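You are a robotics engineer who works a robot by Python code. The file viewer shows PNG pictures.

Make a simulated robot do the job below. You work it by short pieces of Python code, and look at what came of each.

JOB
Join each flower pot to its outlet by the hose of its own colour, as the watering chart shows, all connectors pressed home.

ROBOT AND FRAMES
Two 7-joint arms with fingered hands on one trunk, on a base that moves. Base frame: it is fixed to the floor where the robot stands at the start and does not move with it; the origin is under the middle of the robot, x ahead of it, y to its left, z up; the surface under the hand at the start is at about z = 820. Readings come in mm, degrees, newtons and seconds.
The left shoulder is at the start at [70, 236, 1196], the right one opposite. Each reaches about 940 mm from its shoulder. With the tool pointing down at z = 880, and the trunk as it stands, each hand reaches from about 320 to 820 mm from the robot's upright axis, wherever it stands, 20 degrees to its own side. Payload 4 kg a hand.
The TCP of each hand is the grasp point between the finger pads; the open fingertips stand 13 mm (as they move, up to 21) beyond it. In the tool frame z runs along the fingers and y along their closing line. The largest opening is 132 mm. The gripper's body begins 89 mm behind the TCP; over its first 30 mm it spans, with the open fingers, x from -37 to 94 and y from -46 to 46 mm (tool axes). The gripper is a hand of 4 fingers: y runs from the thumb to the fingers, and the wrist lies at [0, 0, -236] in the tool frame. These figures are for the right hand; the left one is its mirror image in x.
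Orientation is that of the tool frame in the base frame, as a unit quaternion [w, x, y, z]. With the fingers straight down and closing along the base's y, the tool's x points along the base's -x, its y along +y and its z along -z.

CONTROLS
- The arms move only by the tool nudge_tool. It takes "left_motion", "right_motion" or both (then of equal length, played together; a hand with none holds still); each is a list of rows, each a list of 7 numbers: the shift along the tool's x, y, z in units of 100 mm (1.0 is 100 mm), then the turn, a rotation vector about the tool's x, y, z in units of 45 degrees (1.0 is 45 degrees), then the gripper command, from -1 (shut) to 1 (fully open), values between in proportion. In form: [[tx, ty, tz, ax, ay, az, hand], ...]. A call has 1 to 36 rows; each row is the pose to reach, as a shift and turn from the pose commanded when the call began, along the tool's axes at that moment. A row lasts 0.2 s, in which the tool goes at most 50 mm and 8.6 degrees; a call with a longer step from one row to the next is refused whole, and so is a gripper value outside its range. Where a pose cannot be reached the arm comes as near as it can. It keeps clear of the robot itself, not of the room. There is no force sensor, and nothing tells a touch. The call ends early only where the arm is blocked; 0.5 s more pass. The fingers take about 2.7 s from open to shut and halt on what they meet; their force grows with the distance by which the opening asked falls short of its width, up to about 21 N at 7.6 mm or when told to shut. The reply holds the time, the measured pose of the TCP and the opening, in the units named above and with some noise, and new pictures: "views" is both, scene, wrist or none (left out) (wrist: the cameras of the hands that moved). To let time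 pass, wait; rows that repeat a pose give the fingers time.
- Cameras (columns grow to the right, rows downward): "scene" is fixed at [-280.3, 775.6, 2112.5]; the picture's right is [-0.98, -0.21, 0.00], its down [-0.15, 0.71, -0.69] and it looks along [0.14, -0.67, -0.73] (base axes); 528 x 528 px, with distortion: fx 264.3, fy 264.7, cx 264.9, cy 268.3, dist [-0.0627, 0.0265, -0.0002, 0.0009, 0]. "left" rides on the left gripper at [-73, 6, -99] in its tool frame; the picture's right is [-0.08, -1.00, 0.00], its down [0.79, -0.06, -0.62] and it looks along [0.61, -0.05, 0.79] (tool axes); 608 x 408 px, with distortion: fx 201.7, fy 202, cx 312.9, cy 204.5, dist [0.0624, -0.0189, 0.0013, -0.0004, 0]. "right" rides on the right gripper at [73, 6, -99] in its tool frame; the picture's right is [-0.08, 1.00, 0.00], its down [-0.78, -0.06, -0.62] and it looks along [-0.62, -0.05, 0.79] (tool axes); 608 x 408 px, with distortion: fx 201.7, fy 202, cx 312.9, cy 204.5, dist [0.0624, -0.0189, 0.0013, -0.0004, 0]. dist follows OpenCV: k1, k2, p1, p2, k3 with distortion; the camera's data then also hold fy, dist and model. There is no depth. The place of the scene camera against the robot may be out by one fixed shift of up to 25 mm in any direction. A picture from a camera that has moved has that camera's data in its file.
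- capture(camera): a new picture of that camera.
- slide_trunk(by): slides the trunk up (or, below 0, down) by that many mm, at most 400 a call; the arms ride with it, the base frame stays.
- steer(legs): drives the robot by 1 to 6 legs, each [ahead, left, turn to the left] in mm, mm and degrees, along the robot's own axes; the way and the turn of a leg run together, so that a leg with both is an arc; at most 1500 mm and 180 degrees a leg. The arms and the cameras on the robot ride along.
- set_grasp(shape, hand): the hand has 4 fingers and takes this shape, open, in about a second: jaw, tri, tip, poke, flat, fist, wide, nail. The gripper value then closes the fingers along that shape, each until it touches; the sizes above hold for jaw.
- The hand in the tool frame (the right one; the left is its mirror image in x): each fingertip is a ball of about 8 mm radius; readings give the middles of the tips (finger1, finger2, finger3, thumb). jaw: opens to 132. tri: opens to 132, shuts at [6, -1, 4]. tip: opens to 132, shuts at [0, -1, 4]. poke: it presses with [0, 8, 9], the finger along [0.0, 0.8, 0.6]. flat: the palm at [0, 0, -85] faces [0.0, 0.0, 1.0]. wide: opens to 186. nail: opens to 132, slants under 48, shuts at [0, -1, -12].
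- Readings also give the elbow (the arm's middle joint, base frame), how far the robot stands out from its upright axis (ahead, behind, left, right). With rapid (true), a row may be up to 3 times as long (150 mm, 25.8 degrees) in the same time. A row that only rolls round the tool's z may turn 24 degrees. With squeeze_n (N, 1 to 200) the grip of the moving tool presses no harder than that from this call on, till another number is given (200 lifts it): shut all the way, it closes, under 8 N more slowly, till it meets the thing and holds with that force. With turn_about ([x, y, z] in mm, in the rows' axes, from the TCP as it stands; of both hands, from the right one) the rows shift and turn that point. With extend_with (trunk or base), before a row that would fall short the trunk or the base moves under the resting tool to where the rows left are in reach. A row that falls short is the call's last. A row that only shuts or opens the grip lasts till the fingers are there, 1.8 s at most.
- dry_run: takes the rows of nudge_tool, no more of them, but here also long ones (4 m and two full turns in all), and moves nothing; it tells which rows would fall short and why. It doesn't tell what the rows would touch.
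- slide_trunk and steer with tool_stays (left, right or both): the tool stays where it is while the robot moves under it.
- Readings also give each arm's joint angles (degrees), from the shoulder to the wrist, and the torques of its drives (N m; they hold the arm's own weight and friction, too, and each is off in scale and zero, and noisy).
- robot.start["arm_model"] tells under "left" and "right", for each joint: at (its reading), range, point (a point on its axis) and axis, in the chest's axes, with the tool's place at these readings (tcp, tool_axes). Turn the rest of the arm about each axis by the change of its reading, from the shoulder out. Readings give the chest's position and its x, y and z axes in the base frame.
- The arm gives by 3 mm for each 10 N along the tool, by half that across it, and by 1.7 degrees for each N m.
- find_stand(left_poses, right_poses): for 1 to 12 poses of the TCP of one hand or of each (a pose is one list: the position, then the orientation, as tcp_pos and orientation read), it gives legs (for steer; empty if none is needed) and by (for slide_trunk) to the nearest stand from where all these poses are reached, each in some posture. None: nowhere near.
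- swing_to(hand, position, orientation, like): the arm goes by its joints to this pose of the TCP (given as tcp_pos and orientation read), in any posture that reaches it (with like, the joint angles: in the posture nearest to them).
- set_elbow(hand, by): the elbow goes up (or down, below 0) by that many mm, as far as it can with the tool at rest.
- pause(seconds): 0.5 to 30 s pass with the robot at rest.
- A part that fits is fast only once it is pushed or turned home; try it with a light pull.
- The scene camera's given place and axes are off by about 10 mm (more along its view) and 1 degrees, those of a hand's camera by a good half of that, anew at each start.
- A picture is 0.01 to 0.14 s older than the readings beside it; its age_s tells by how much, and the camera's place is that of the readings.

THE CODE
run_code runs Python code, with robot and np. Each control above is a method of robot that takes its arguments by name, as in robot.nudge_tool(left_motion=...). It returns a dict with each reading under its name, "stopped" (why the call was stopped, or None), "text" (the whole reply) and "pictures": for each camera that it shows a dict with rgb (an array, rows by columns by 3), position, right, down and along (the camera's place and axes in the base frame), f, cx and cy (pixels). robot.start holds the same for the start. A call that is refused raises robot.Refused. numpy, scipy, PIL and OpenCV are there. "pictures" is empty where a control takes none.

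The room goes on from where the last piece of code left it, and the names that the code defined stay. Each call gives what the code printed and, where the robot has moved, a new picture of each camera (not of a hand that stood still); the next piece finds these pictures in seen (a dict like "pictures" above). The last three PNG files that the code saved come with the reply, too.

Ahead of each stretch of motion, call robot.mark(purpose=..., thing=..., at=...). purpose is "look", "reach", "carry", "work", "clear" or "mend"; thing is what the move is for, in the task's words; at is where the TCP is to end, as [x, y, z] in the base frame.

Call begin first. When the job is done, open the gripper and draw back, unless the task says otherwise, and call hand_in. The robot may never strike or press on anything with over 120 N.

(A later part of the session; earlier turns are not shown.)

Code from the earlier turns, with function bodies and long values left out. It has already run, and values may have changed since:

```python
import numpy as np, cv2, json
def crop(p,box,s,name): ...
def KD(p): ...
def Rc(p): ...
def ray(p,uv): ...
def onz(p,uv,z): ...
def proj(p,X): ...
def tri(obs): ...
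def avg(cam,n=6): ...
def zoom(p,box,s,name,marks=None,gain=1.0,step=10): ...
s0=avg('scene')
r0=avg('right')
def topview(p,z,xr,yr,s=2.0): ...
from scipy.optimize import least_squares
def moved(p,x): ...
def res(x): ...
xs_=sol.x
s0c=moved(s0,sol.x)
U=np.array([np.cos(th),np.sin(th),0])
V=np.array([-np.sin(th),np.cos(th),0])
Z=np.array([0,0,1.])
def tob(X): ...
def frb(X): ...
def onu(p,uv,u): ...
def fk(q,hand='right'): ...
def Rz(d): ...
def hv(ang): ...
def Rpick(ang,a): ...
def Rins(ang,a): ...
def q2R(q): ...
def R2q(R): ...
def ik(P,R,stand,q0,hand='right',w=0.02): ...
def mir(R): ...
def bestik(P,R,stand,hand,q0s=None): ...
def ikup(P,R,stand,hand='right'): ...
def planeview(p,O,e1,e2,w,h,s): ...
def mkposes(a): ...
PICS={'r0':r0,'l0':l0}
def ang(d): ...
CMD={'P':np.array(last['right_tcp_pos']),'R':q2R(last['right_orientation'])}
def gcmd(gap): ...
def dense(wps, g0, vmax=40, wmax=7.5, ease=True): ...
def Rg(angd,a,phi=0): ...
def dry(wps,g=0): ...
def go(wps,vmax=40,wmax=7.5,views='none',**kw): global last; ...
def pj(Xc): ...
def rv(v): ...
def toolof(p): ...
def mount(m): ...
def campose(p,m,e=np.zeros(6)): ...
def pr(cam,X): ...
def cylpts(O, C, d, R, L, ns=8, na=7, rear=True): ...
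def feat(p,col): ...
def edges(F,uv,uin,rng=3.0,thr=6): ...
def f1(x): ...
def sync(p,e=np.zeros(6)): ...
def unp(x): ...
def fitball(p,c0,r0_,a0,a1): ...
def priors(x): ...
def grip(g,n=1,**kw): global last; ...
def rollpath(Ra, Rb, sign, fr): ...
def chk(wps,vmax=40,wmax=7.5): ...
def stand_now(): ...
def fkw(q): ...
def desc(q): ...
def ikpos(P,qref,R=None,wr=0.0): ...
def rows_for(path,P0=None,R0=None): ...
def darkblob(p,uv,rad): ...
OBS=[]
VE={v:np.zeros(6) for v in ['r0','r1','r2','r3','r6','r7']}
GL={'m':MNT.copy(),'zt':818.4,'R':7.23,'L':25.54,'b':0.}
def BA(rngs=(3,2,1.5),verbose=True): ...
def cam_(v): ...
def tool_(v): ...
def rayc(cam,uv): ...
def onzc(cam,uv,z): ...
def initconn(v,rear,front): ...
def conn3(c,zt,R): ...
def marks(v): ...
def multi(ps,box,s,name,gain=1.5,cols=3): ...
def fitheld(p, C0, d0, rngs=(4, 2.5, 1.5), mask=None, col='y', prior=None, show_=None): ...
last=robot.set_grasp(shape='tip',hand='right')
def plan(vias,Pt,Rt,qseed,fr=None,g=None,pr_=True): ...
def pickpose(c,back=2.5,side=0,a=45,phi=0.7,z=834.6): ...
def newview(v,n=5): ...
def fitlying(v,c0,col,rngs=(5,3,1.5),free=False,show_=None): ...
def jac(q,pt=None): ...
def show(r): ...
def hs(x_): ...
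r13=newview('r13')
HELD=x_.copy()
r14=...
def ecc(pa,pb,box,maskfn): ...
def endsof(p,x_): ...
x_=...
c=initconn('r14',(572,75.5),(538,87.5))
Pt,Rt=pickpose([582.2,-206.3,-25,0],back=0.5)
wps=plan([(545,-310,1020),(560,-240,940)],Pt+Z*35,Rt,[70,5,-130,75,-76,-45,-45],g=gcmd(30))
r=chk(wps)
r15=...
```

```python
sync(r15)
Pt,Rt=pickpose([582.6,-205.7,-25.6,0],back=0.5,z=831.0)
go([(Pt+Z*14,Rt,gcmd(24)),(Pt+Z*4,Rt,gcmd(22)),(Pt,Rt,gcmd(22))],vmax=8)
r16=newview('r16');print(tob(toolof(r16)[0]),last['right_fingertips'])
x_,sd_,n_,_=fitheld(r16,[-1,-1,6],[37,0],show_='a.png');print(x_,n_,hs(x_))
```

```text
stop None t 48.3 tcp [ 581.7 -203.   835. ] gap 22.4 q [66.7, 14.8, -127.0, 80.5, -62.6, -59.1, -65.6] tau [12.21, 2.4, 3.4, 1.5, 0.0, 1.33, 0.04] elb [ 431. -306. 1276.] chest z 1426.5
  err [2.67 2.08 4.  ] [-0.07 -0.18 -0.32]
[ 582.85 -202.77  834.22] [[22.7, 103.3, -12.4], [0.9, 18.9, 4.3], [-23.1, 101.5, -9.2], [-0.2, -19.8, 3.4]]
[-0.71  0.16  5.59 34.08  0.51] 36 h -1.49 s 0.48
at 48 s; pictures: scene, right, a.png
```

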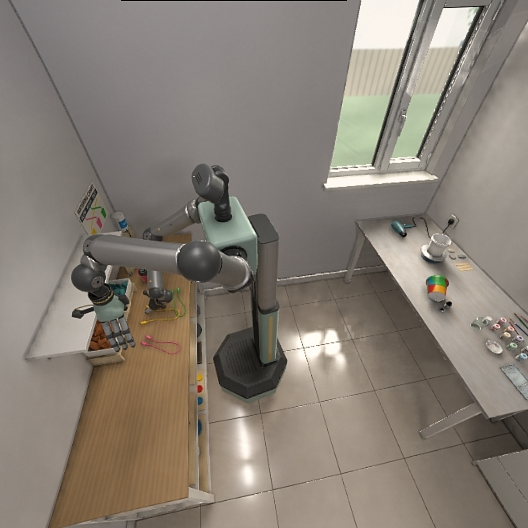

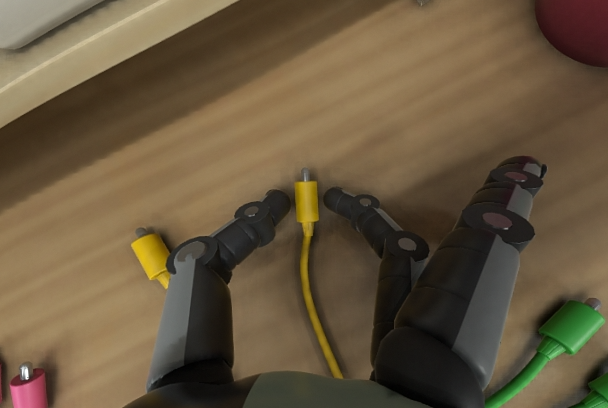

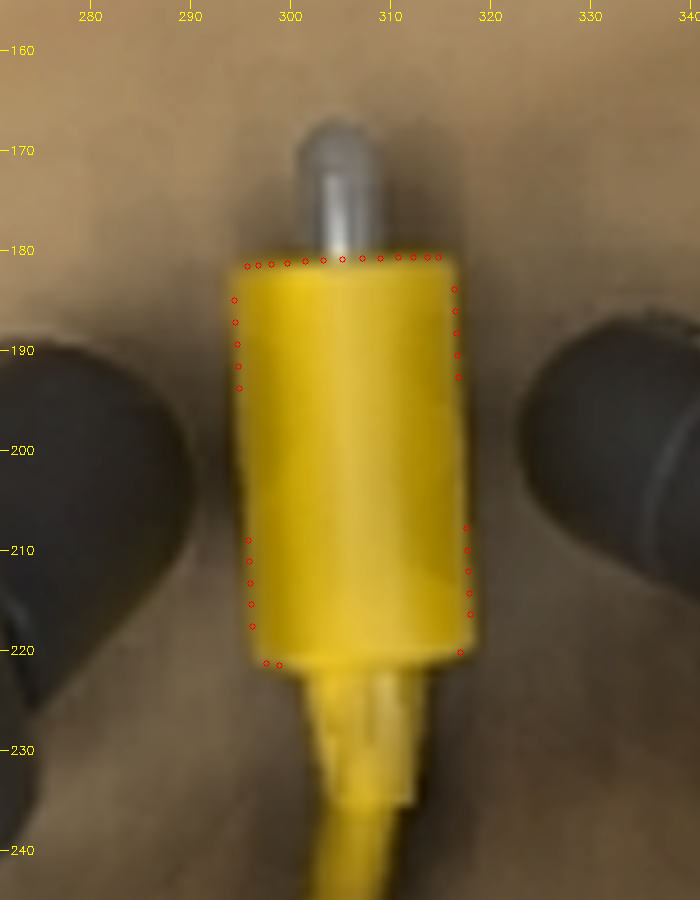

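```python
def held(v,col='y',show_=None):
    global HELD
    p=newview(v);x_,sd_,n_,_=fitheld(p,HELD[:3],HELD[3:],col=col,show_=show_);print(v,x_,n_,hs(x_),'tips',last['right_fingertips'])
    if n_>12: HELD=x_
    return p
HELD=x_
grip(-1.0);r17=held('r17')
robot.mark(purpose='carry',thing='yellow hose connector',at=frb((565,-775,945)).tolist())
go([(CMD['P']+Z*50,CMD['R'],-1)],vmax=8);r18=held('r18')
if last['right_finger_gap']>9:
    go([(CMD['P']+Z*70-U*15-V*15,CMD['R'],-1)],vmax=10);r19=held('r19')
    multi([r17,r18,r19],(275,158,335,240),7,'a.png')
    s7=avg('scene',3);l7=avg('left',3);zoom(s7,(110,260,210,360),8,'b.png');zoom(l7,(380,0,608,200),4.5,'c.png',gain=1.3,step=20)
```

```text
stop None t 49.4 tcp [ 582.9 -202.4  834.4] gap 10.7 q [66.8, 14.9, -127.0, 80.7, -62.4, -59.2, -65.5] tau [11.83, 2.82, 2.88, 0.38, -0.53, 1.18, 0.0] elb [ 434. -308. 1272.] chest z 1426.5
[[23.4, 96.4, -8.4], [0.3, 11.3, 4.1], [-22.7, 101.0, -11.4], [-0.2, -15.9, 3.4]]
r17 [-1.02 -1.47  5.32 36.8  -0.85] 25 h -1.51 s 0.07 tips [[23.4, 96.4, -8.4], [0.3, 11.3, 4.1], [-22.7, 101.0, -11.4], [-0.2, -15.9, 3.4]]
stop None t 51.4 tcp [ 581.1 -206.3  879.6] gap 9.3 q [69.9, 18.1, -122.1, 88.7, -74.3, -60.2, -58.4] tau [17.97, 0.77, 6.77, 0.67, -0.99, -0.73, -0.1] elb [ 440. -325. 1296.] chest z 1426.6
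  err [ 2.   -1.23 -1.4 ] [ 0.3  -0.07 -0.44]
r18 [-1.41 -0.79  6.28 35.58 -2.77] 31 h -2.47 s 0.47 tips [[22.3, 78.2, 4.2], [0.0, 12.4, 5.7], [-22.6, 79.9, 3.0], [0.1, -15.2, 4.3]]
stop None t 53.5 tcp [ 566.  -218.4  951.3] gap 9.3 q [83.8, 15.2, -131.8, 104.2, -84.3, -50.4, -37.9] tau [18.04, 1.19, 6.07, 0.17, -1.34, -0.43, -0.17] elb [ 466. -307. 1367.] chest z 1425.5
  err [1.95 1.65 0.3 ] [ 0.4  -0.11 -0.4 ]
r19 [-1.99 -0.93  7.05 34.33 -2.61] 30 h -3.42 s 0.61 tips [[22.3, 78.2, 4.2], [0.0, 12.4, 5.7], [-23.5, 78.3, 3.4], [0.1, -15.2, 4.3]]
at 54 s; pictures: scene, right, a.png, b.png, c.png
```

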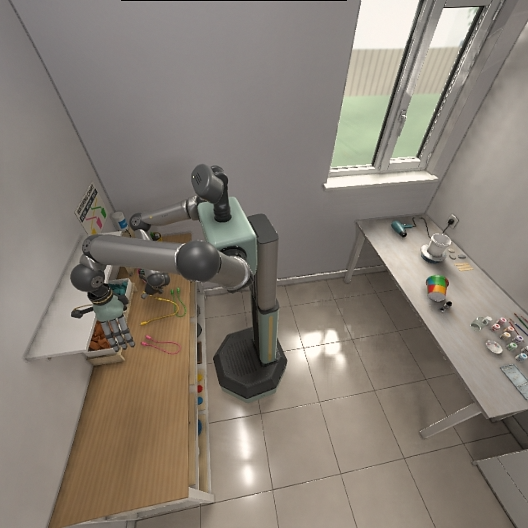

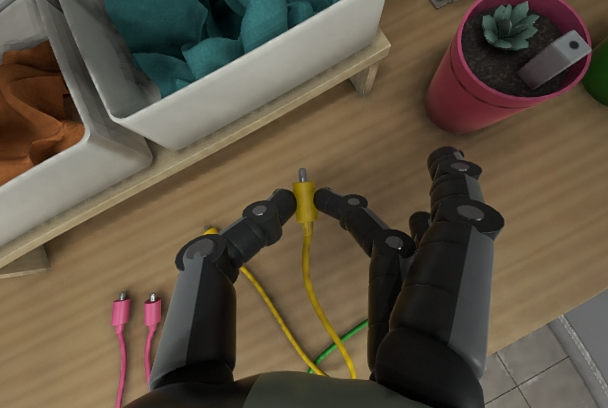

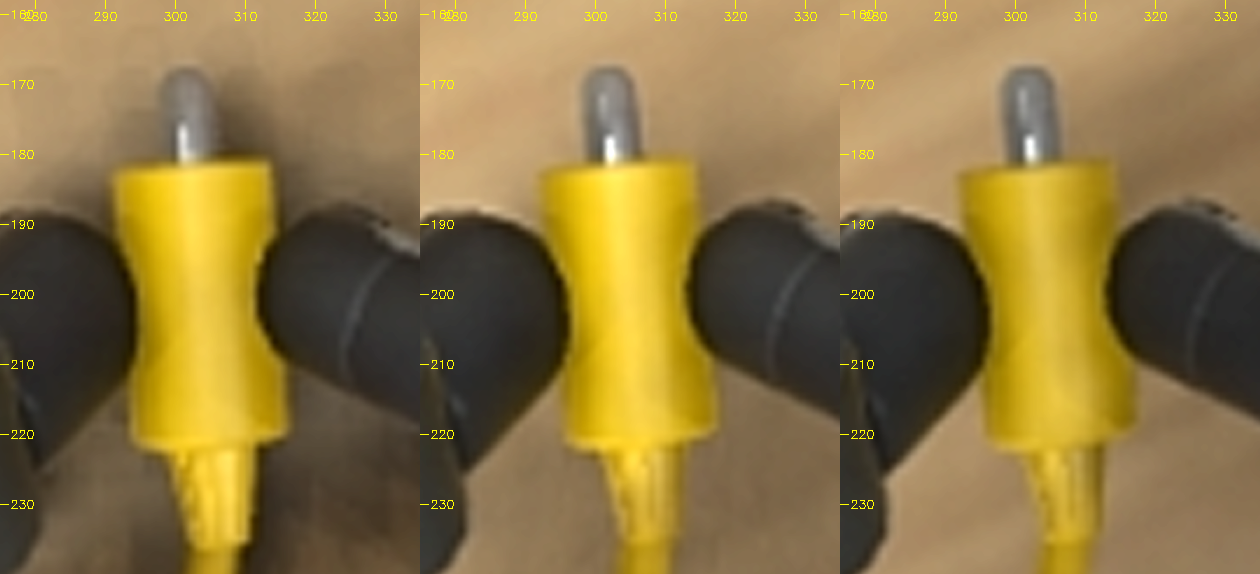

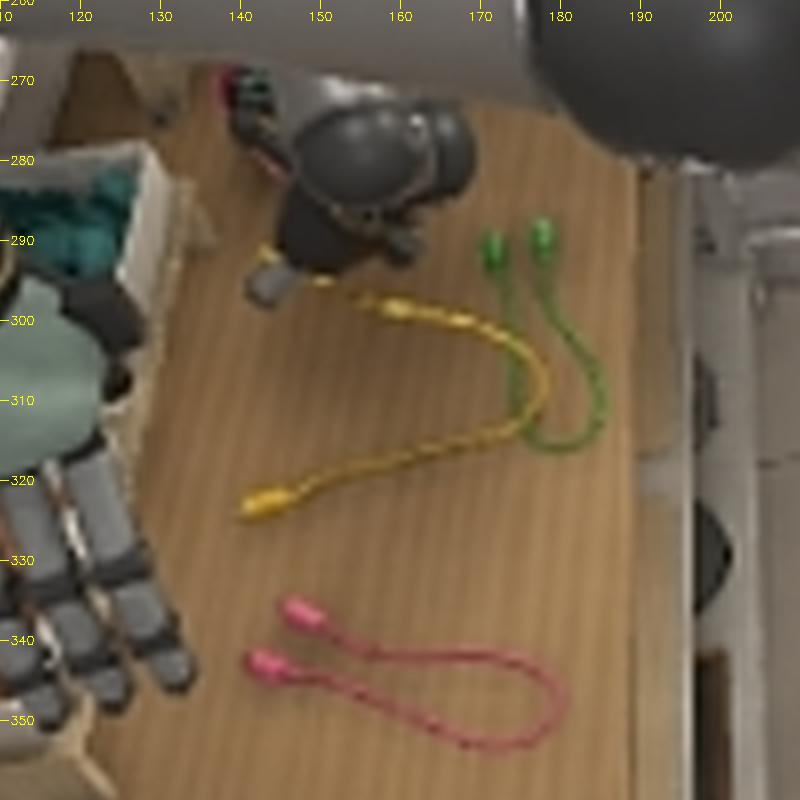

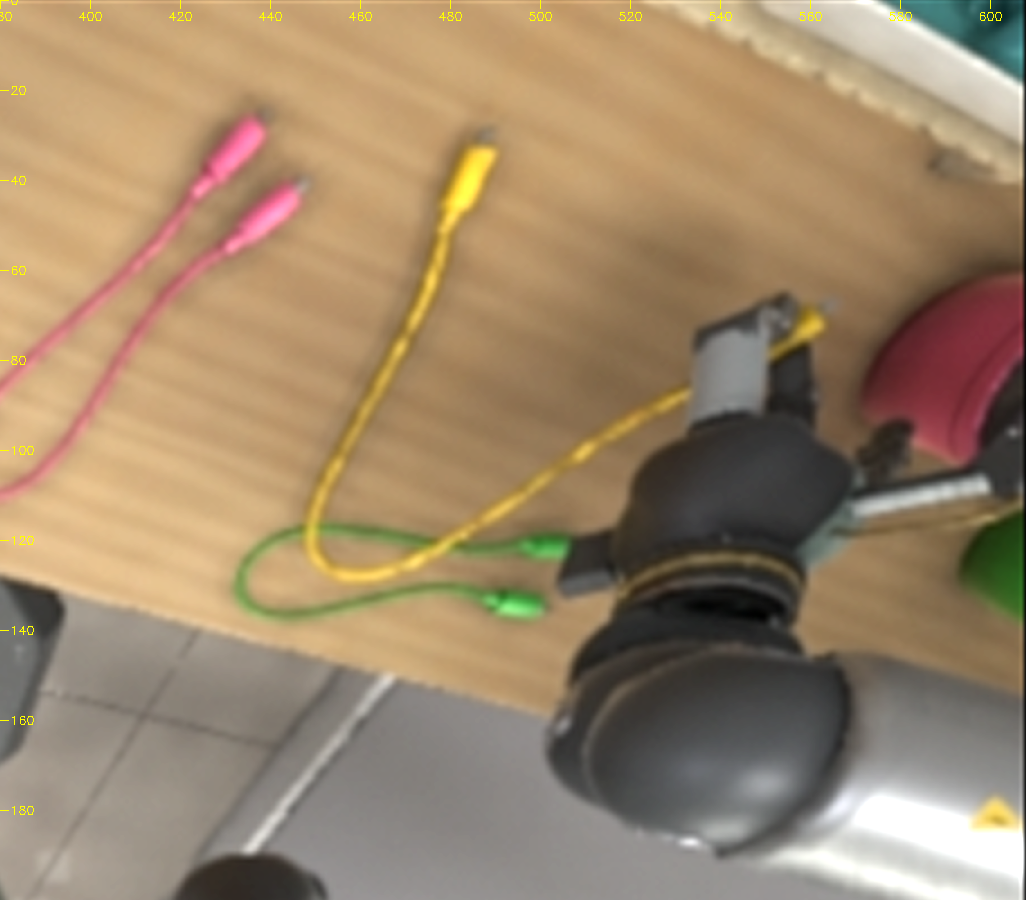

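```python
s7c=moved(s7,xs_)
for a_,b_ in [((453,124),(177.5,309)),((484,40),(143,323)),((560,72),(143,291.5)),((500,135),(177.8,289.8)),((432.5,130),(180.5,316))]:
    X,e=tri([(l7,a_),(s7c,b_)]);print(tob(X),e)
def trace(p,poly):
    return np.array(poly,float)
PL=np.array([(533,87),(510,101),(490,114),(475,124),(460,128),(450,122),(450,112),(457,98),(468,78),(477,57)],float)
PS=np.array([(146,293.5),(152,296),(160,298.5),(168,300),(174,303),(177.7,307.5),(176,312),(170,315),(160,318),(149,321)],float)
from scipy.interpolate import interp1d
Sd=interp1d(np.arange(len(PS)),PS,axis=0)(np.linspace(0,len(PS)-1,200))
for i,a_ in enumerate(PL):
    c=[(sum(tri([(l7,a_),(s7c,b_)])[1])+0.03*abs(j-i*22),j) for j,b_ in enumerate(Sd)];j=min(c)[1];X,e=tri([(l7,a_),(s7c,Sd[j])]);print(tob(X).round(),e)
```

```text
[ 408.29 -154.77  833.52] [0.4, 0.4]
[598.2  -86.75 841.39] [2.0, 2.0]
[ 573.41 -211.89  963.62] [0.9, 0.9]
[ 413.01 -305.75  839.67] [6.4, 6.4]
[382.66 -86.71 858.46] [2.6, 2.6]
[ 536. -189.  954.] [0.2, 0.2]
[ 500. -175.  941.] [0.3, 0.3]
[ 463. -178.  909.] [0.1, 0.1]
[ 431. -164.  903.] [0.0, 0.0]
[ 408. -153.  874.] [0.1, 0.1]
[ 412. -139.  839.] [0.2, 0.2]
[ 437. -120.  839.] [0.2, 0.2]
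[ 472. -136.  806.] [0.1, 0.1]
[ 524. -155.  768.] [0.1, 0.1]
[ 570. -122.  802.] [0.2, 0.2]
at 54 s; pictures: none, as the robot has not moved
```

```python
sync(r19)
wps=plan([(555,-250,990),(548,-290,1020),(540,-330,1045),(520,-400,1070),(445,-520,1080)],frb((385,-660,1080)),Rins(-55,36),[40,116,-86,133,-30,-55,69],fr=[0.13,0.27,0.42,0.6,0.8])
r=chk(wps)
if 'every row' in r['text']:
    go(wps[:1],vmax=12,wmax=3);r20=held('r20')
    if last['right_finger_gap']>8.3:
        go(wps[1:2],vmax=12,wmax=3);r21=held('r21')
        multi([r19,r20,r21],(275,158,335,240),7,'a.png')
    s7=avg('scene',3);l7=avg('left',3);zoom(s7,(110,260,210,360),8,'b.png');zoom(l7,(380,0,608,200),4.5,'c.png',gain=1.3,step=20)
```

```text
[  87.   38. -124.  119.  -72.  -55.  -26.] tcp [ 555. -250.  990.] z az -16 el -52 pin az -46 el -14 elbow [ 440. -435. 1394.]
[  82.   56. -113.  127.  -65.  -62.  -14.] tcp [ 548. -290. 1020.] z az -10 el -49 pin az -62 el -27 elbow [ 378. -527. 1382.]
[  71.   72. -102.  133.  -49.  -67.   -0.] tcp [ 540. -330. 1045.] z az -10 el -45 pin az -78 el -48 elbow [ 303. -589. 1376.]
[ 58.  87. -93. 138. -30. -69.  16.] tcp [ 520. -400. 1070.] z az -17 el -42 pin az -90 el -70 elbow [ 223. -628. 1398.]
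[ 40. 104. -87. 142. -12. -71.  34.] tcp [ 445. -520. 1080.] z az -36 el -41 pin az -95 el -82 elbow [ 148. -640. 1469.]
[ 21. 114. -85. 134.   5. -68.  52.] tcp [ 384. -661. 1080.] z az -55 el -36 pin az -56 el -81 elbow [ 142. -627. 1530.] err 0.0
28 rows: every row is in reach
stop None t 57.3 tcp [ 556.5 -251.2  987.9] gap 9.4 q [90.8, 35.2, -128.8, 119.4, -70.2, -53.8, -23.4] tau [16.89, 1.02, 6.96, 0.85, -0.8, -0.73, -0.05] elb [ 445. -424. 1412.] chest z 1424.7
  err [ 1.49 -1.24 -2.1 ] [-0.18 -0.08  0.09]
r20 [-2.48 -0.82  8.05 31.68 -3.99] 23 h -4.47 s 0.97 tips [[22.3, 78.2, 4.2], [0.0, 12.4, 5.7], [-23.5, 78.3, 3.4], [0.0, -15.1, 2.9]]
stop None t 61.3 tcp [ 547.9 -292.  1017.2] gap 9.4 q [87.8, 54.0, -122.3, 127.3, -60.7, -61.5, -12.2] tau [14.81, 1.6, 7.16, 1.41, -0.19, -0.8, -0.08] elb [ 388. -521. 1406.] chest z 1430.3
  err [-0.09 -1.98 -2.8 ] [0.05 0.11 0.09]
r21 [-6.05 -1.3  12.85 31.43 -5.8 ] 30 h -10.39 s 1.84 tips [[22.3, 78.2, 4.2], [0.0, 12.4, 5.7], [-23.5, 78.3, 3.4], [0.0, -15.1, 2.9]]
at 64 s; pictures: scene, right, a.png, b.png, c.png
```

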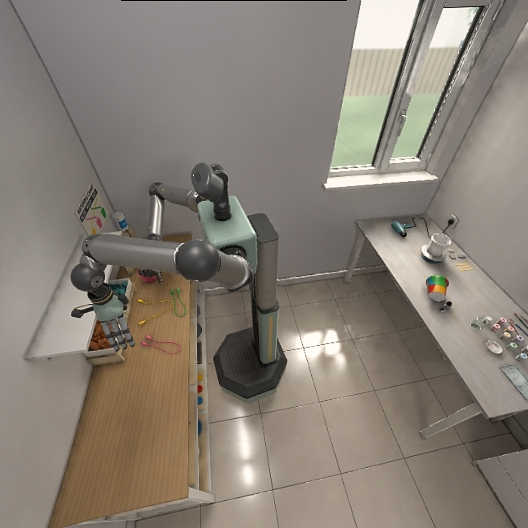

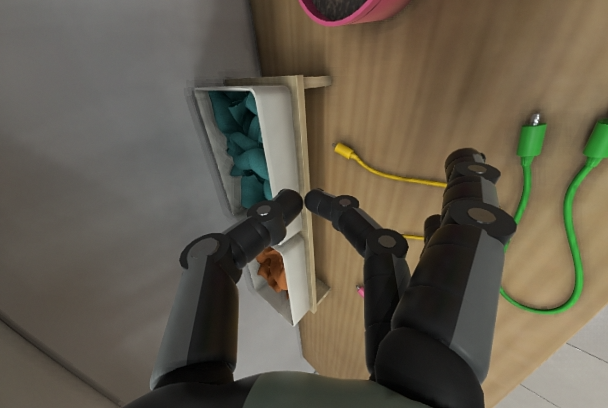

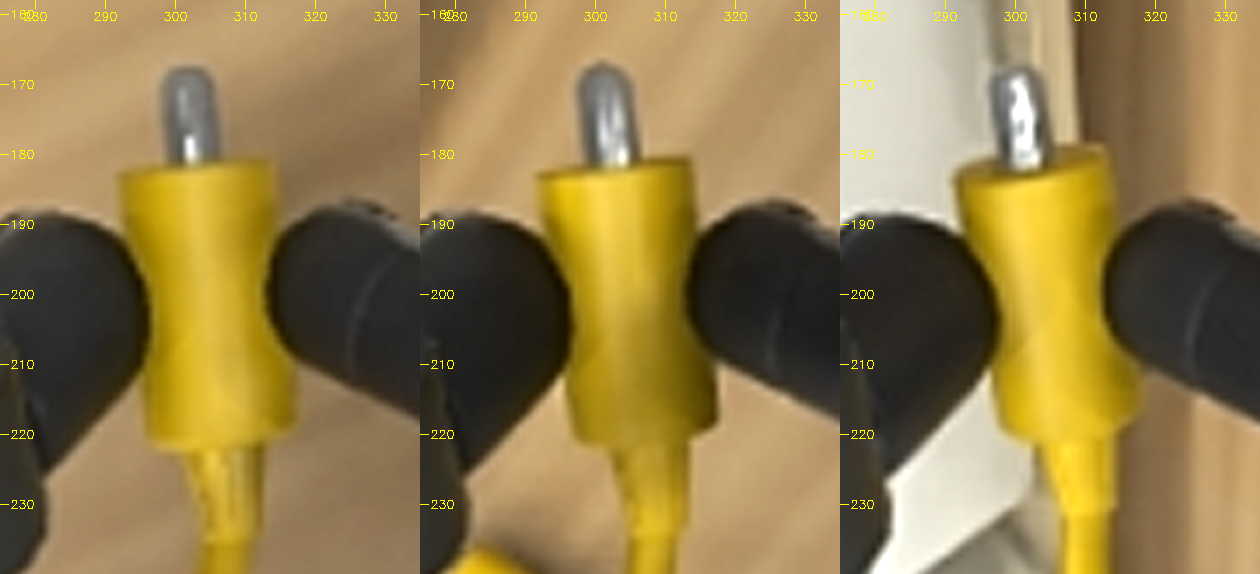

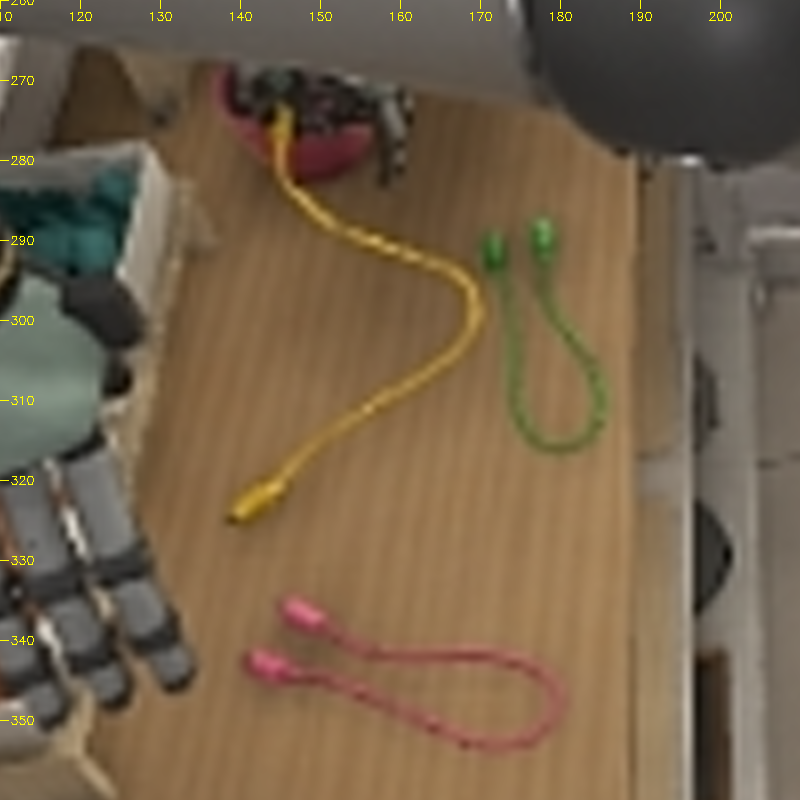

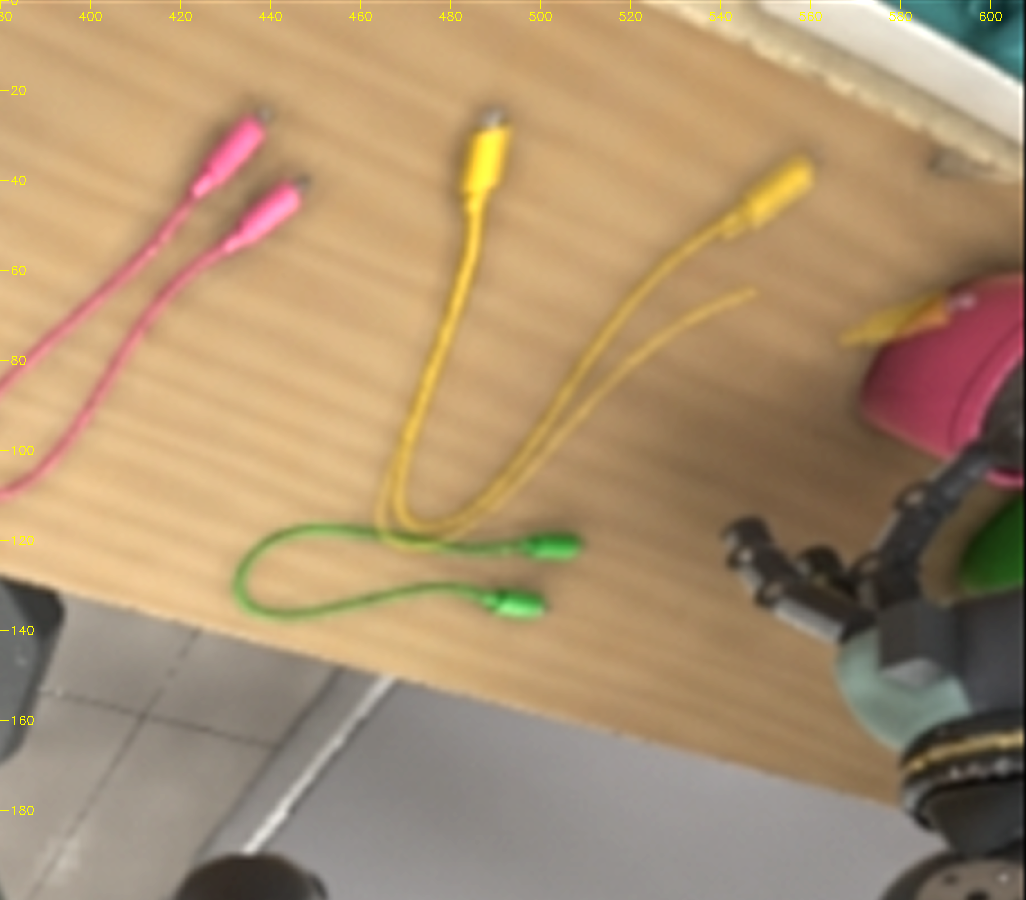

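```python
robot.mark(purpose='mend',thing='yellow hose connector',at=frb((610,-220,834)).tolist())
last=robot.set_grasp(shape='tri',hand='right');print(last['right_fingertips'],last['right_finger_gap']);CMD['g']=1.0
grip(gcmd(26))
r22=newview('r22');zoom(r22,(230,130,420,280),6,'a.png',gain=1.6)
s7=avg('scene',2);l7=avg('left',2);zoom(l7,(380,0,608,200),4.5,'c.png',gain=1.3,step=20)
```

```text
[[23.1, 75.1, 5.2], [0.8, 67.0, 8.2], [-23.3, 102.7, -11.5], [-0.1, -69.1, 5.5]] 131.4
stop None t 68.3 tcp [ 548.5 -291.7 1017.3] gap 25.9 q [87.8, 53.9, -122.3, 127.3, -60.7, -61.4, -12.3] tau [14.23, 1.58, 7.23, 1.8, -0.27, -0.69, -0.09] elb [ 390. -520. 1404.] chest z 1430.3
[[22.5, 16.7, 4.4], [-0.4, 17.0, 4.4], [-23.3, 99.5, -9.6], [0.0, -20.4, 1.3]]
at 68 s; pictures: scene, right, a.png, c.png
```

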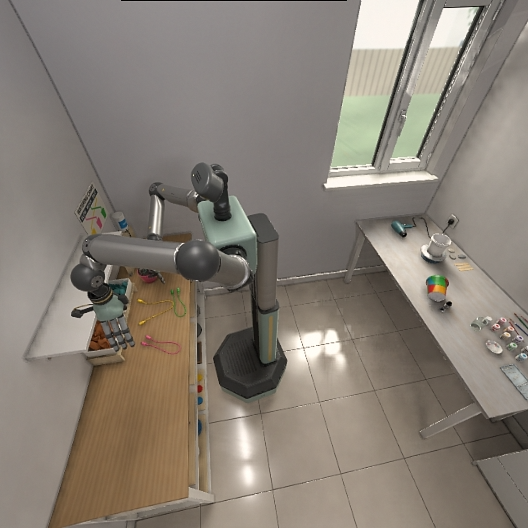

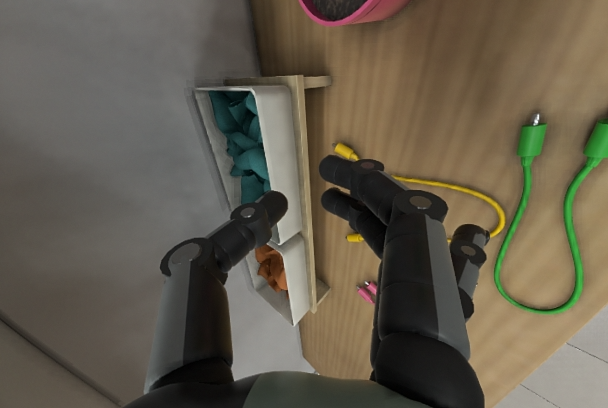

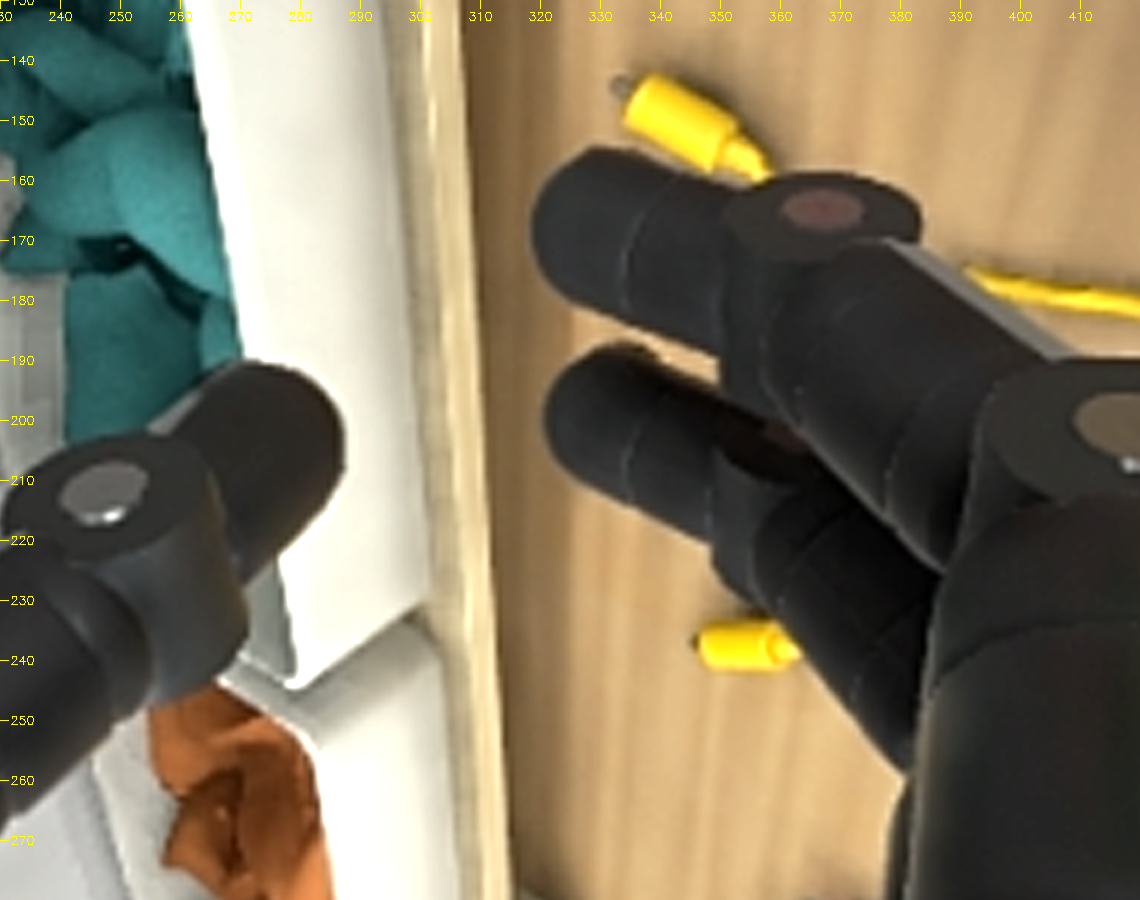

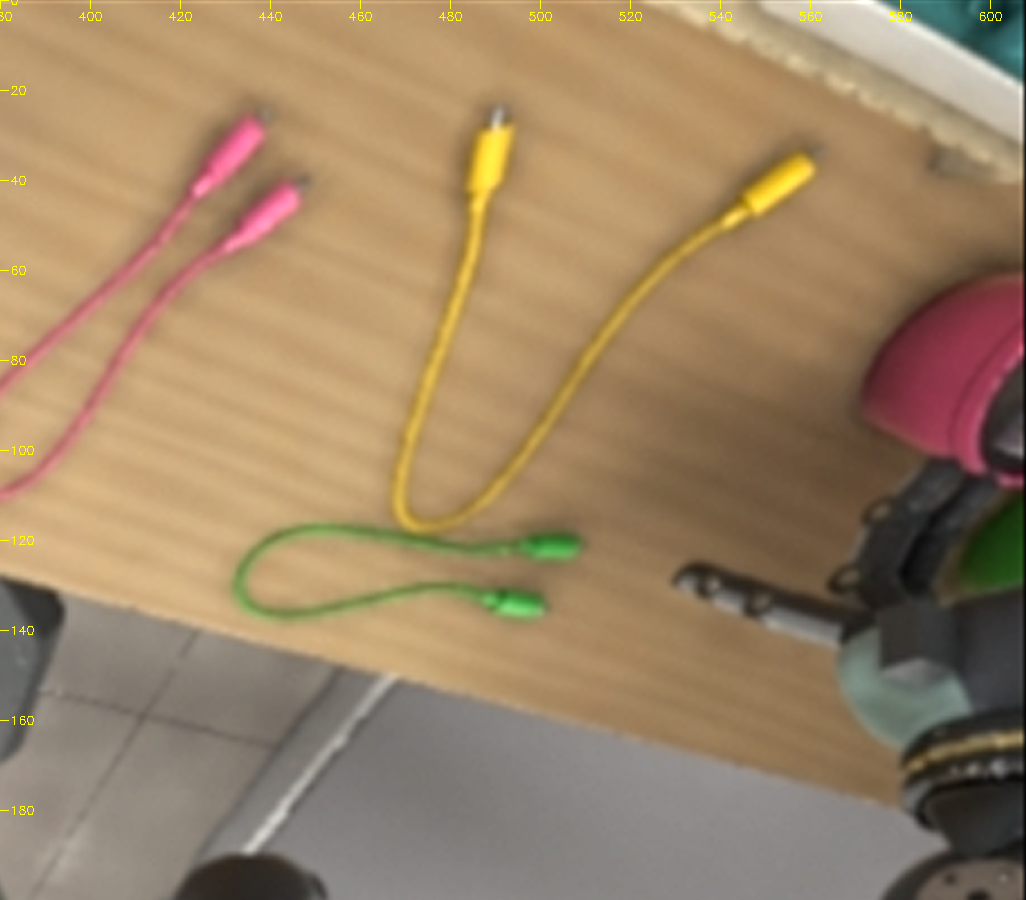

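```python
def tric(obs_):
    A=np.zeros((3,3));b=np.zeros(3);rs=[]
    for v,uv in obs_:
        o,d=rayc(cam_(v),uv) if isinstance(v,str) else ray(v,uv);M=np.eye(3)-np.outer(d,d);A+=M;b+=M@o;rs.append((o,M))
    X=np.linalg.solve(A,b);return X,[round(float(np.linalg.norm(M@(X-o))),1) for o,M in rs]
P19,R19=tool_('r19')
for uv in [(160,291),(157,288),(162,292.5)]:
    o,d=ray(s7c,uv);t=-((o-P19)@R19[:,1])/(d@R19[:,1]);print('knob',(o+d*t-P19)@R19)
P0_,R0_=toolof(r0)
for uv in [(160.7,224),(162.5,229),(163,222.5),(189,231),(185,238)]:
    o,d=ray(s0c,uv);t=-((o-P0_)@R0_[:,1])/(d@R0_[:,1]);print('start',uv,(o+d*t-P0_)@R0_)
zoom(r14,(35,0,300,150),4.5,'a.png',gain=1.6,step=20);zoom(r19,(420,0,608,140),6,'b.png',gain=1.3,step=20);zoom(s0,(140,190,200,262),13,'c.png',gain=1.3)
```

```text
knob [ -46.04    0.   -113.35]
knob [ -22.19   -0.   -121.3 ]
knob [ -59.76    0.   -112.73]
start (160.7, 224) [ -63.5     0.   -128.28]
start (162.5, 229) [-63.07   0.   -97.67]
start (163, 222.5) [ -47.49    0.   -139.88]
start (189, 231) [  82.8     0.   -110.63]
start (185, 238) [ 50.12  -0.   -60.81]
at 68 s; pictures: a.png, b.png, c.png
```

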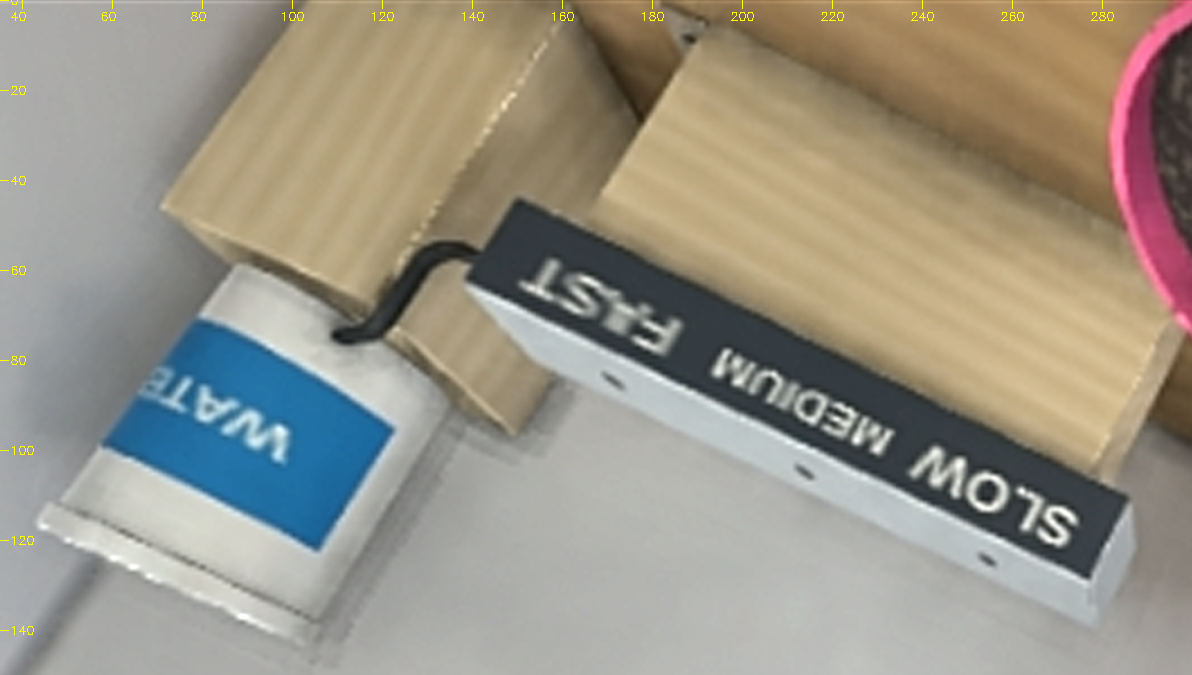

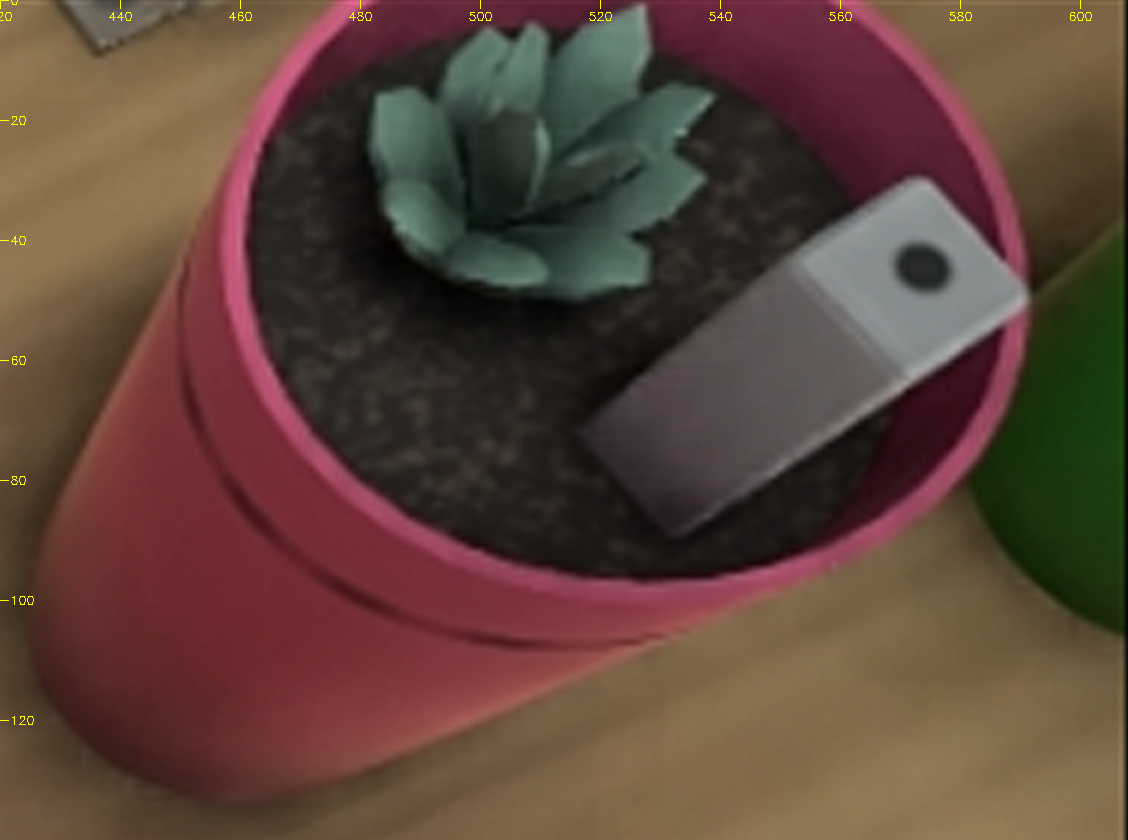

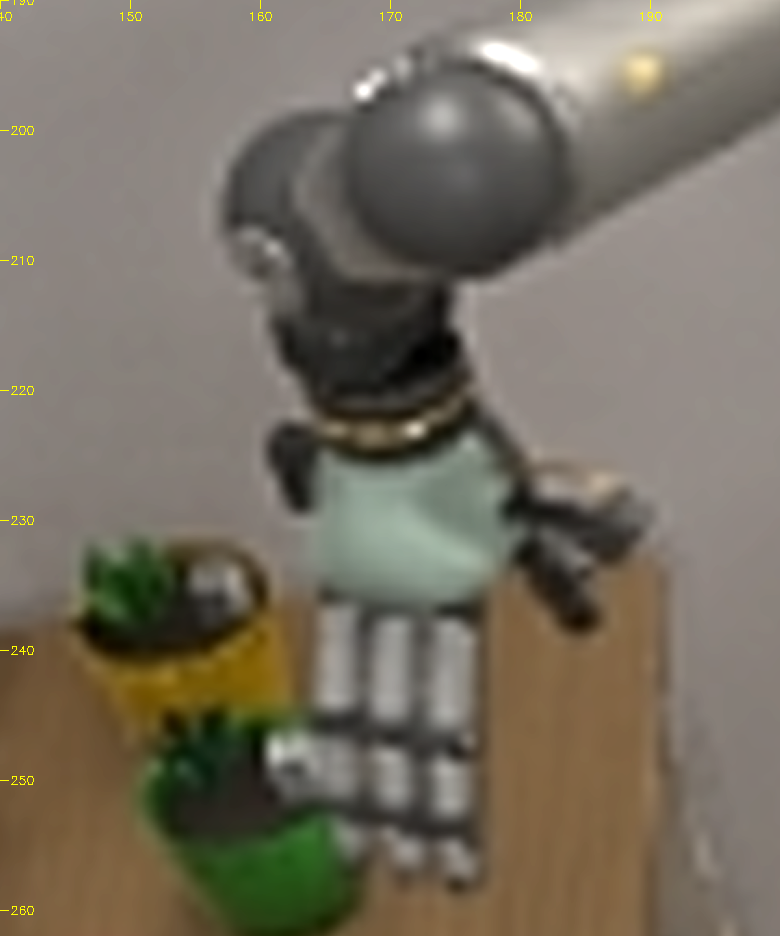

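```python
l19=dict(l7);s19=s7c
for a_,b_ in [((511,129),(160,291)),((505,131),(160.5,292))]:
    X,e=tri([(l19,a_),(s19,b_)]);print('knob',(X-P19)@R19,e)
for n,uv,rd in [('pinkS',(321.5,48.7),5.5),('slow',(254.3,124.2),3),('med',(213.7,104.8),3.3),('fast',(171.3,84.4),3.5)]: OBS.append(('r14',n,darkblob(r14,uv,rd),0.25))
OBS.append(('r19','pinkS',darkblob(r19,(573.8,44.7),7),0.25))
for v in list(VE):
    if v not in('r0','r1','r2','r3','r6','r7','r14','r19'): VE.pop(v)
BA((1.5,))
for v in PICS:
    if v[0]=='r': VE.setdefault(v,np.zeros(6))
for n,o in [('bar FR top',[('r14',(139,62.5)),('r7',(77.5,41)),('r1',(41,214.3)),('r0',(246,288))]),('bar FL top',[('r14',(277,128)),('r7',(243,135.8)),('r1',(147.7,221)),('r0',(307.5,269.5))]),('bar BL top',[('r14',(279,139)),('r7',(242.5,147.5)),('r0',(313,275.7))]),
 ('stand FL',[('r14',(119,70.5)),('r1',(22,228)),('r0',(239,299.7))]),('stand FR',[('r14',(70.5,45.8)),('r0',(221,305))]),('green leaf',[('r0',(242,253.5)),('r1',(33,147))]),('green leaf',[('r0',(247,252)),('r1',(57.5,160.5))])]:
    X,e=tric(o);print(n,tob(X).round(1),e)
def rimfit(views,c0,col):
    x=np.array(c0,float);aa=np.radians(np.arange(0,360,8))
    def P(x,dr=0): return np.array([frb([x[0]+(x[3]+dr)*np.cos(a),x[1]+(x[3]+dr)*np.sin(a),x[2]]) for a in aa])
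    for rg in (4,2.5,1.5):
        ED=[]
        for v in views:
            c=cam_(v);uv=pr(c,P(x));F=np.abs(feat(PICS[v],col));e,n,ok=edges(F,uv,pr(c,P(x,-1)),rg)
            far=np.array([(frb([np.cos(a),np.sin(a),0]))@(p-c[0])>0 for a,p in zip(aa,P(x))]);ok&=far&(uv>2).all(1)&(uv<[605,405]).all(1);ED.append((c,e,n,ok))
        s=least_squares(lambda x:np.concatenate([((pr(c,P(x))-e)*n).sum(1)[ok] for c,e,n,ok in ED]),x,loss='soft_l1',f_scale=0.3);x=s.x
    return x,np.std(s.fun)
print('pink rim',rimfit(['r0','r1','r7','r14','r19'],[598,-445,905,45],'p'));print('green rim',rimfit(['r0','r1'],[531,-615,905,45],'g'))
```

```text
knob [ -38.83  -17.35 -148.7 ] [1.1, 1.1]
knob [ -42.33  -27.35 -161.41] [0.3, 0.3]
mount [ 6.37  6.17 -0.95  0.67 -0.31  0.04] [0.73 0.46 0.86 0.11 0.14 0.16]
zt 820.10(1.09) R 7.24 L 25.54(0.23) b -0.09
r0 [ 0.62  0.06  0.09 -0.07 -0.05  0.11]
r1 [-0.26  0.32  0.47  0.03 -0.04  0.08]
r2 [-0.66 -0.43  0.15 -0.06  0.02 -0.07]
r3 [ 0.29  0.19 -0.26  0.02 -0.01 -0.03]
r6 [ 0.37 -0.53  0.41 -0.13 -0.07  0.09]
r7 [-0.1  -0.28 -1.03 -0.06 -0.01 -0.14]
r14 [ 0.32  0.51  0.27  0.11 -0.    0.01]
r19 [-0.09  0.18 -0.32  0.08  0.04  0.  ]
pinkS [ 578.01 -451.28  924.47] [1.08 0.67 0.9 ]
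greenS [ 511.42 -626.16  923.14] [2.9  2.63 2.8 ]
slow [ 742.67 -540.05  959.14] [2.13 1.07 1.27]
med [ 741.46 -614.21  959.76] [2.65 1.29 1.41]
fast [ 741.95 -689.19  959.58] [3.29 1.72 1.62]
y1 [ 556.16 -114.44  -43.06    6.26]
y2 [581.62 -84.26 -37.31  -0.64]
p1 [562.31   3.82 -23.18   3.37]
p2 [581.02  38.01 -26.76   0.36]
g1 [ 411.85 -308.34  -82.28    9.4 ]
g2 [ 450.75 -301.49  -77.73   -0.43]
y2b [586.93 -94.78 -23.08  -0.67]
y1b [ 570.57 -129.41  -22.      2.4 ]
y1c [ 554.65 -114.56  -45.01    1.11]
pt res []
conn res [('r0', 'y1', 25, 0.2), ('r0', 'p1', 27, 0.21), ('r0', 'p2', 27, 0.22), ('r0', 'g1', 27, 0.13), ('r0', 'g2', 27, 0.16), ('r1', 'y1', 27, 0.15), ('r1', 'y2', 27, 0.27), ('r1', 'p1', 27, 0.22), ('r1', 'p2', 27, 0.19), ('r1', 'g1', 27, 0.16), ('r1', 'g2', 27, 0.16), ('r2', 'y1', 27, 0.17), ('r2', 'y2', 13, 0.18), ('r2', 'g1', 21, 0.31), ('r2', 'g2', 21, 0.32), ('r3', 'y2', 27, 0.17), ('r3', 'y1', 11, 0.3), ('r6', 'g1', 22, 0.28), ('r6', 'g2', 24, 0.26), ('r6', 'y1c', 11, 0.27), ('r7', 'y1b', 27, 0.13), ('r7', 'y2b', 26, 0.23), ('r7', 'p1', 27, 0.29), ('r7', 'p2', 27, 0.13)]
bar FR top [ 722.9 -732.5  957. ] [1.2, 0.9, 1.3, 3.1]
bar FL top [ 723.  -496.8  956.4] [0.6, 0.2, 1.3, 1.3]
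bar BL top [ 759.8 -495.7  957.7] [0.5, 0.8, 0.4]
stand FL [ 760.4 -789.9  968.4] [1.8, 2.8, 4.5]
stand FR [ 751.1 -865.8  969.4] [0.8, 0.8]
green leaf [ 520.6 -564.7 1008.4] [2.3, 2.3]
green leaf [ 581.9 -622.5  942.6] [0.0, 0.0]
pink rim (array([ 595.71, -449.02,  905.5 ,   44.56]), np.float64(0.4445782040963375))
green rim (array([ 513.64, -663.97,  901.94,   10.84]), np.float64(0.24201694797229992))
at 68 s; pictures: none, as the robot has not moved
```

```python
def Rv(angd,a=0):   # straight down, camera on the hose side
    d=hv(angd);s,c=np.sin(np.radians(a)),np.cos(np.radians(a));z=s*d-c*Z;x=-(c*d+s*Z);return np.array([x,np.cross(z,x),z]).T
def Rh(angh,a=0):   # level hand, camera on top; a tips the fingers down
    h=hv(angh);s,c=np.sin(np.radians(a)),np.cos(np.radians(a));z=c*h-s*Z;x=s*h+c*Z;return np.array([x,np.cross(z,x),z]).T
c_=initconn('r22',(349.5,153.5),(337,146.5));print('y1',fitlying('r22',c_,'y'))
c_=initconn('r22',(358.5,237.5),(346.5,237.7));print('y2',fitlying('r22',c_,'y'))
poses2=[('y2pick',(610,-95,819),Rv(5)),('y1pick',(625,-240,819),Rv(-35)),('ypot',(565,-775,937),Rh(-35)),('y2nd',(420,-540,819),Rv(115)),('fast',(742,-690,973),Rh(-5)),('g1pick',(412,-308,819),Rv(-82)),('gpot',(511,-626,937),Rh(-25)),('med',(742,-614,973),Rh(-30)),('p2pick',(581,38,819),Rv(-27)),('ppot',(578,-451,937),Rh(-10)),('slow',(742,-540,973),Rh(-50))]
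cp=np.array(last['chest position'])
for zt_ in (1150,1280):
    st=(np.array([cp[0],cp[1],zt_]),33.4);print(zt_)
    for n,P,R in poses2:
        seeds=[np.array([90,50,-105,95,-50,-10,q7],float) for q7 in ((90,170) if 'pick' in n or '2nd' in n else (-130,-40))]+([np.array([30,40,-40,90,20,-40,-100.])] if n in('ypot','fast','gpot','med','ppot','slow') else [])
        b=bestik(frb(P),R,st,'right',seeds);print(' ',n,b[1].round(),round(b[2],1),round(b[3]),'elbow',tob(b[4][3]).round())
```

```text
y1 (array([ 644.12, -262.01,  -16.72,    0.14,   -0.08]), 39, 0.19)
y2 (array([ 610.72, -101.29,   33.72,    8.06,   -0.02]), 29, 0.38)
1150
  y2pick [ 106.   18. -121.   84.  -66.   18.   71.] 0.0 18 elbow [ 460. -321. 1230.]
  y1pick [ 108.   37. -123.   90.  -68.   14.   96.] 0.0 16 elbow [ 435. -433. 1224.]
  ypot [ -37.  113.  -49.  100.   74.  -59. -164.] 0.0 8 elbow [ 263. -607. 1229.]
  y2nd [  4. 116. -32. 120. -54.  10. -80.] 0.0 24 elbow [ 193. -609. 1291.]
  fast [ -47.  112.  -21.   78.   56.  -24. -152.] 0.0 19 elbow [ 285. -600. 1210.]
  g1pick [ 116.   65. -126.  138.  -74.   -1.  161.] 0.0 6 elbow [ 334. -568. 1211.]
  gpot [ -51.  129.  -24.  128.  -60. -112.  -39.] 0.0 3 elbow [ 349. -539. 1260.]
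  med [ 112.   78. -147.  100.   28.  -61. -172.] 21.5 0 elbow [ 271. -613. 1160.]
  p2pick [ 104.   -1. -120.   71.  -66.   23.  111.] 0.0 18 elbow [ 450. -205. 1222.]
  ppot [ 106.   68. -147.  133.  -84. -115.  -62.] 12.2 0 elbow [ 321. -583. 1166.]
  slow [  81.   63.  -97.   96.  -49.  -97. -117.] 0.0 18 elbow [ 354. -555. 1116.]
1280
  y2pick [  87.   17. -115.   73.  -64.    5.   63.] 0.0 20 elbow [ 469. -310. 1252.]
  y1pick [  87.   36. -114.   79.  -65.    2.   89.] 0.0 19 elbow [ 446. -423. 1253.]
  ypot [  58.   80. -138.   80.   74.  -51. -172.] 0.1 0 elbow [ 234. -622. 1218.]
  y2nd [ 36.  93. -68. 109. -60.  -7. -91.] 0.0 24 elbow [ 199. -638. 1277.]
  fast [  56.   74. -118.   60.   55.  -13. -163.] 0.0 9 elbow [ 272. -602. 1199.]
  g1pick [  80.   64. -111.  125.  -68.  -20.  150.] 0.0 16 elbow [ 347. -561. 1240.]
  gpot [  82.   70. -147.  107.  -84. -115.  -37.] 26.9 0 elbow [ 308. -589. 1236.]
  med [  81.   63. -145.   82.   56.  -62. -172.] 0.0 0 elbow [ 338. -567. 1229.]
  p2pick [  85.   -3. -116.   58.  -66.    9.  101.] 0.0 18 elbow [ 451. -191. 1240.]
  ppot [  86.   53. -147.  115.  -75. -115.  -52.] 21.5 0 elbow [ 385. -523. 1237.]
  slow [  75.   50. -112.   79.  -53.  -93.  -94.] 0.0 22 elbow [ 397. -500. 1208.]
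at 68 s; pictures: none, as the robot has not moved
```

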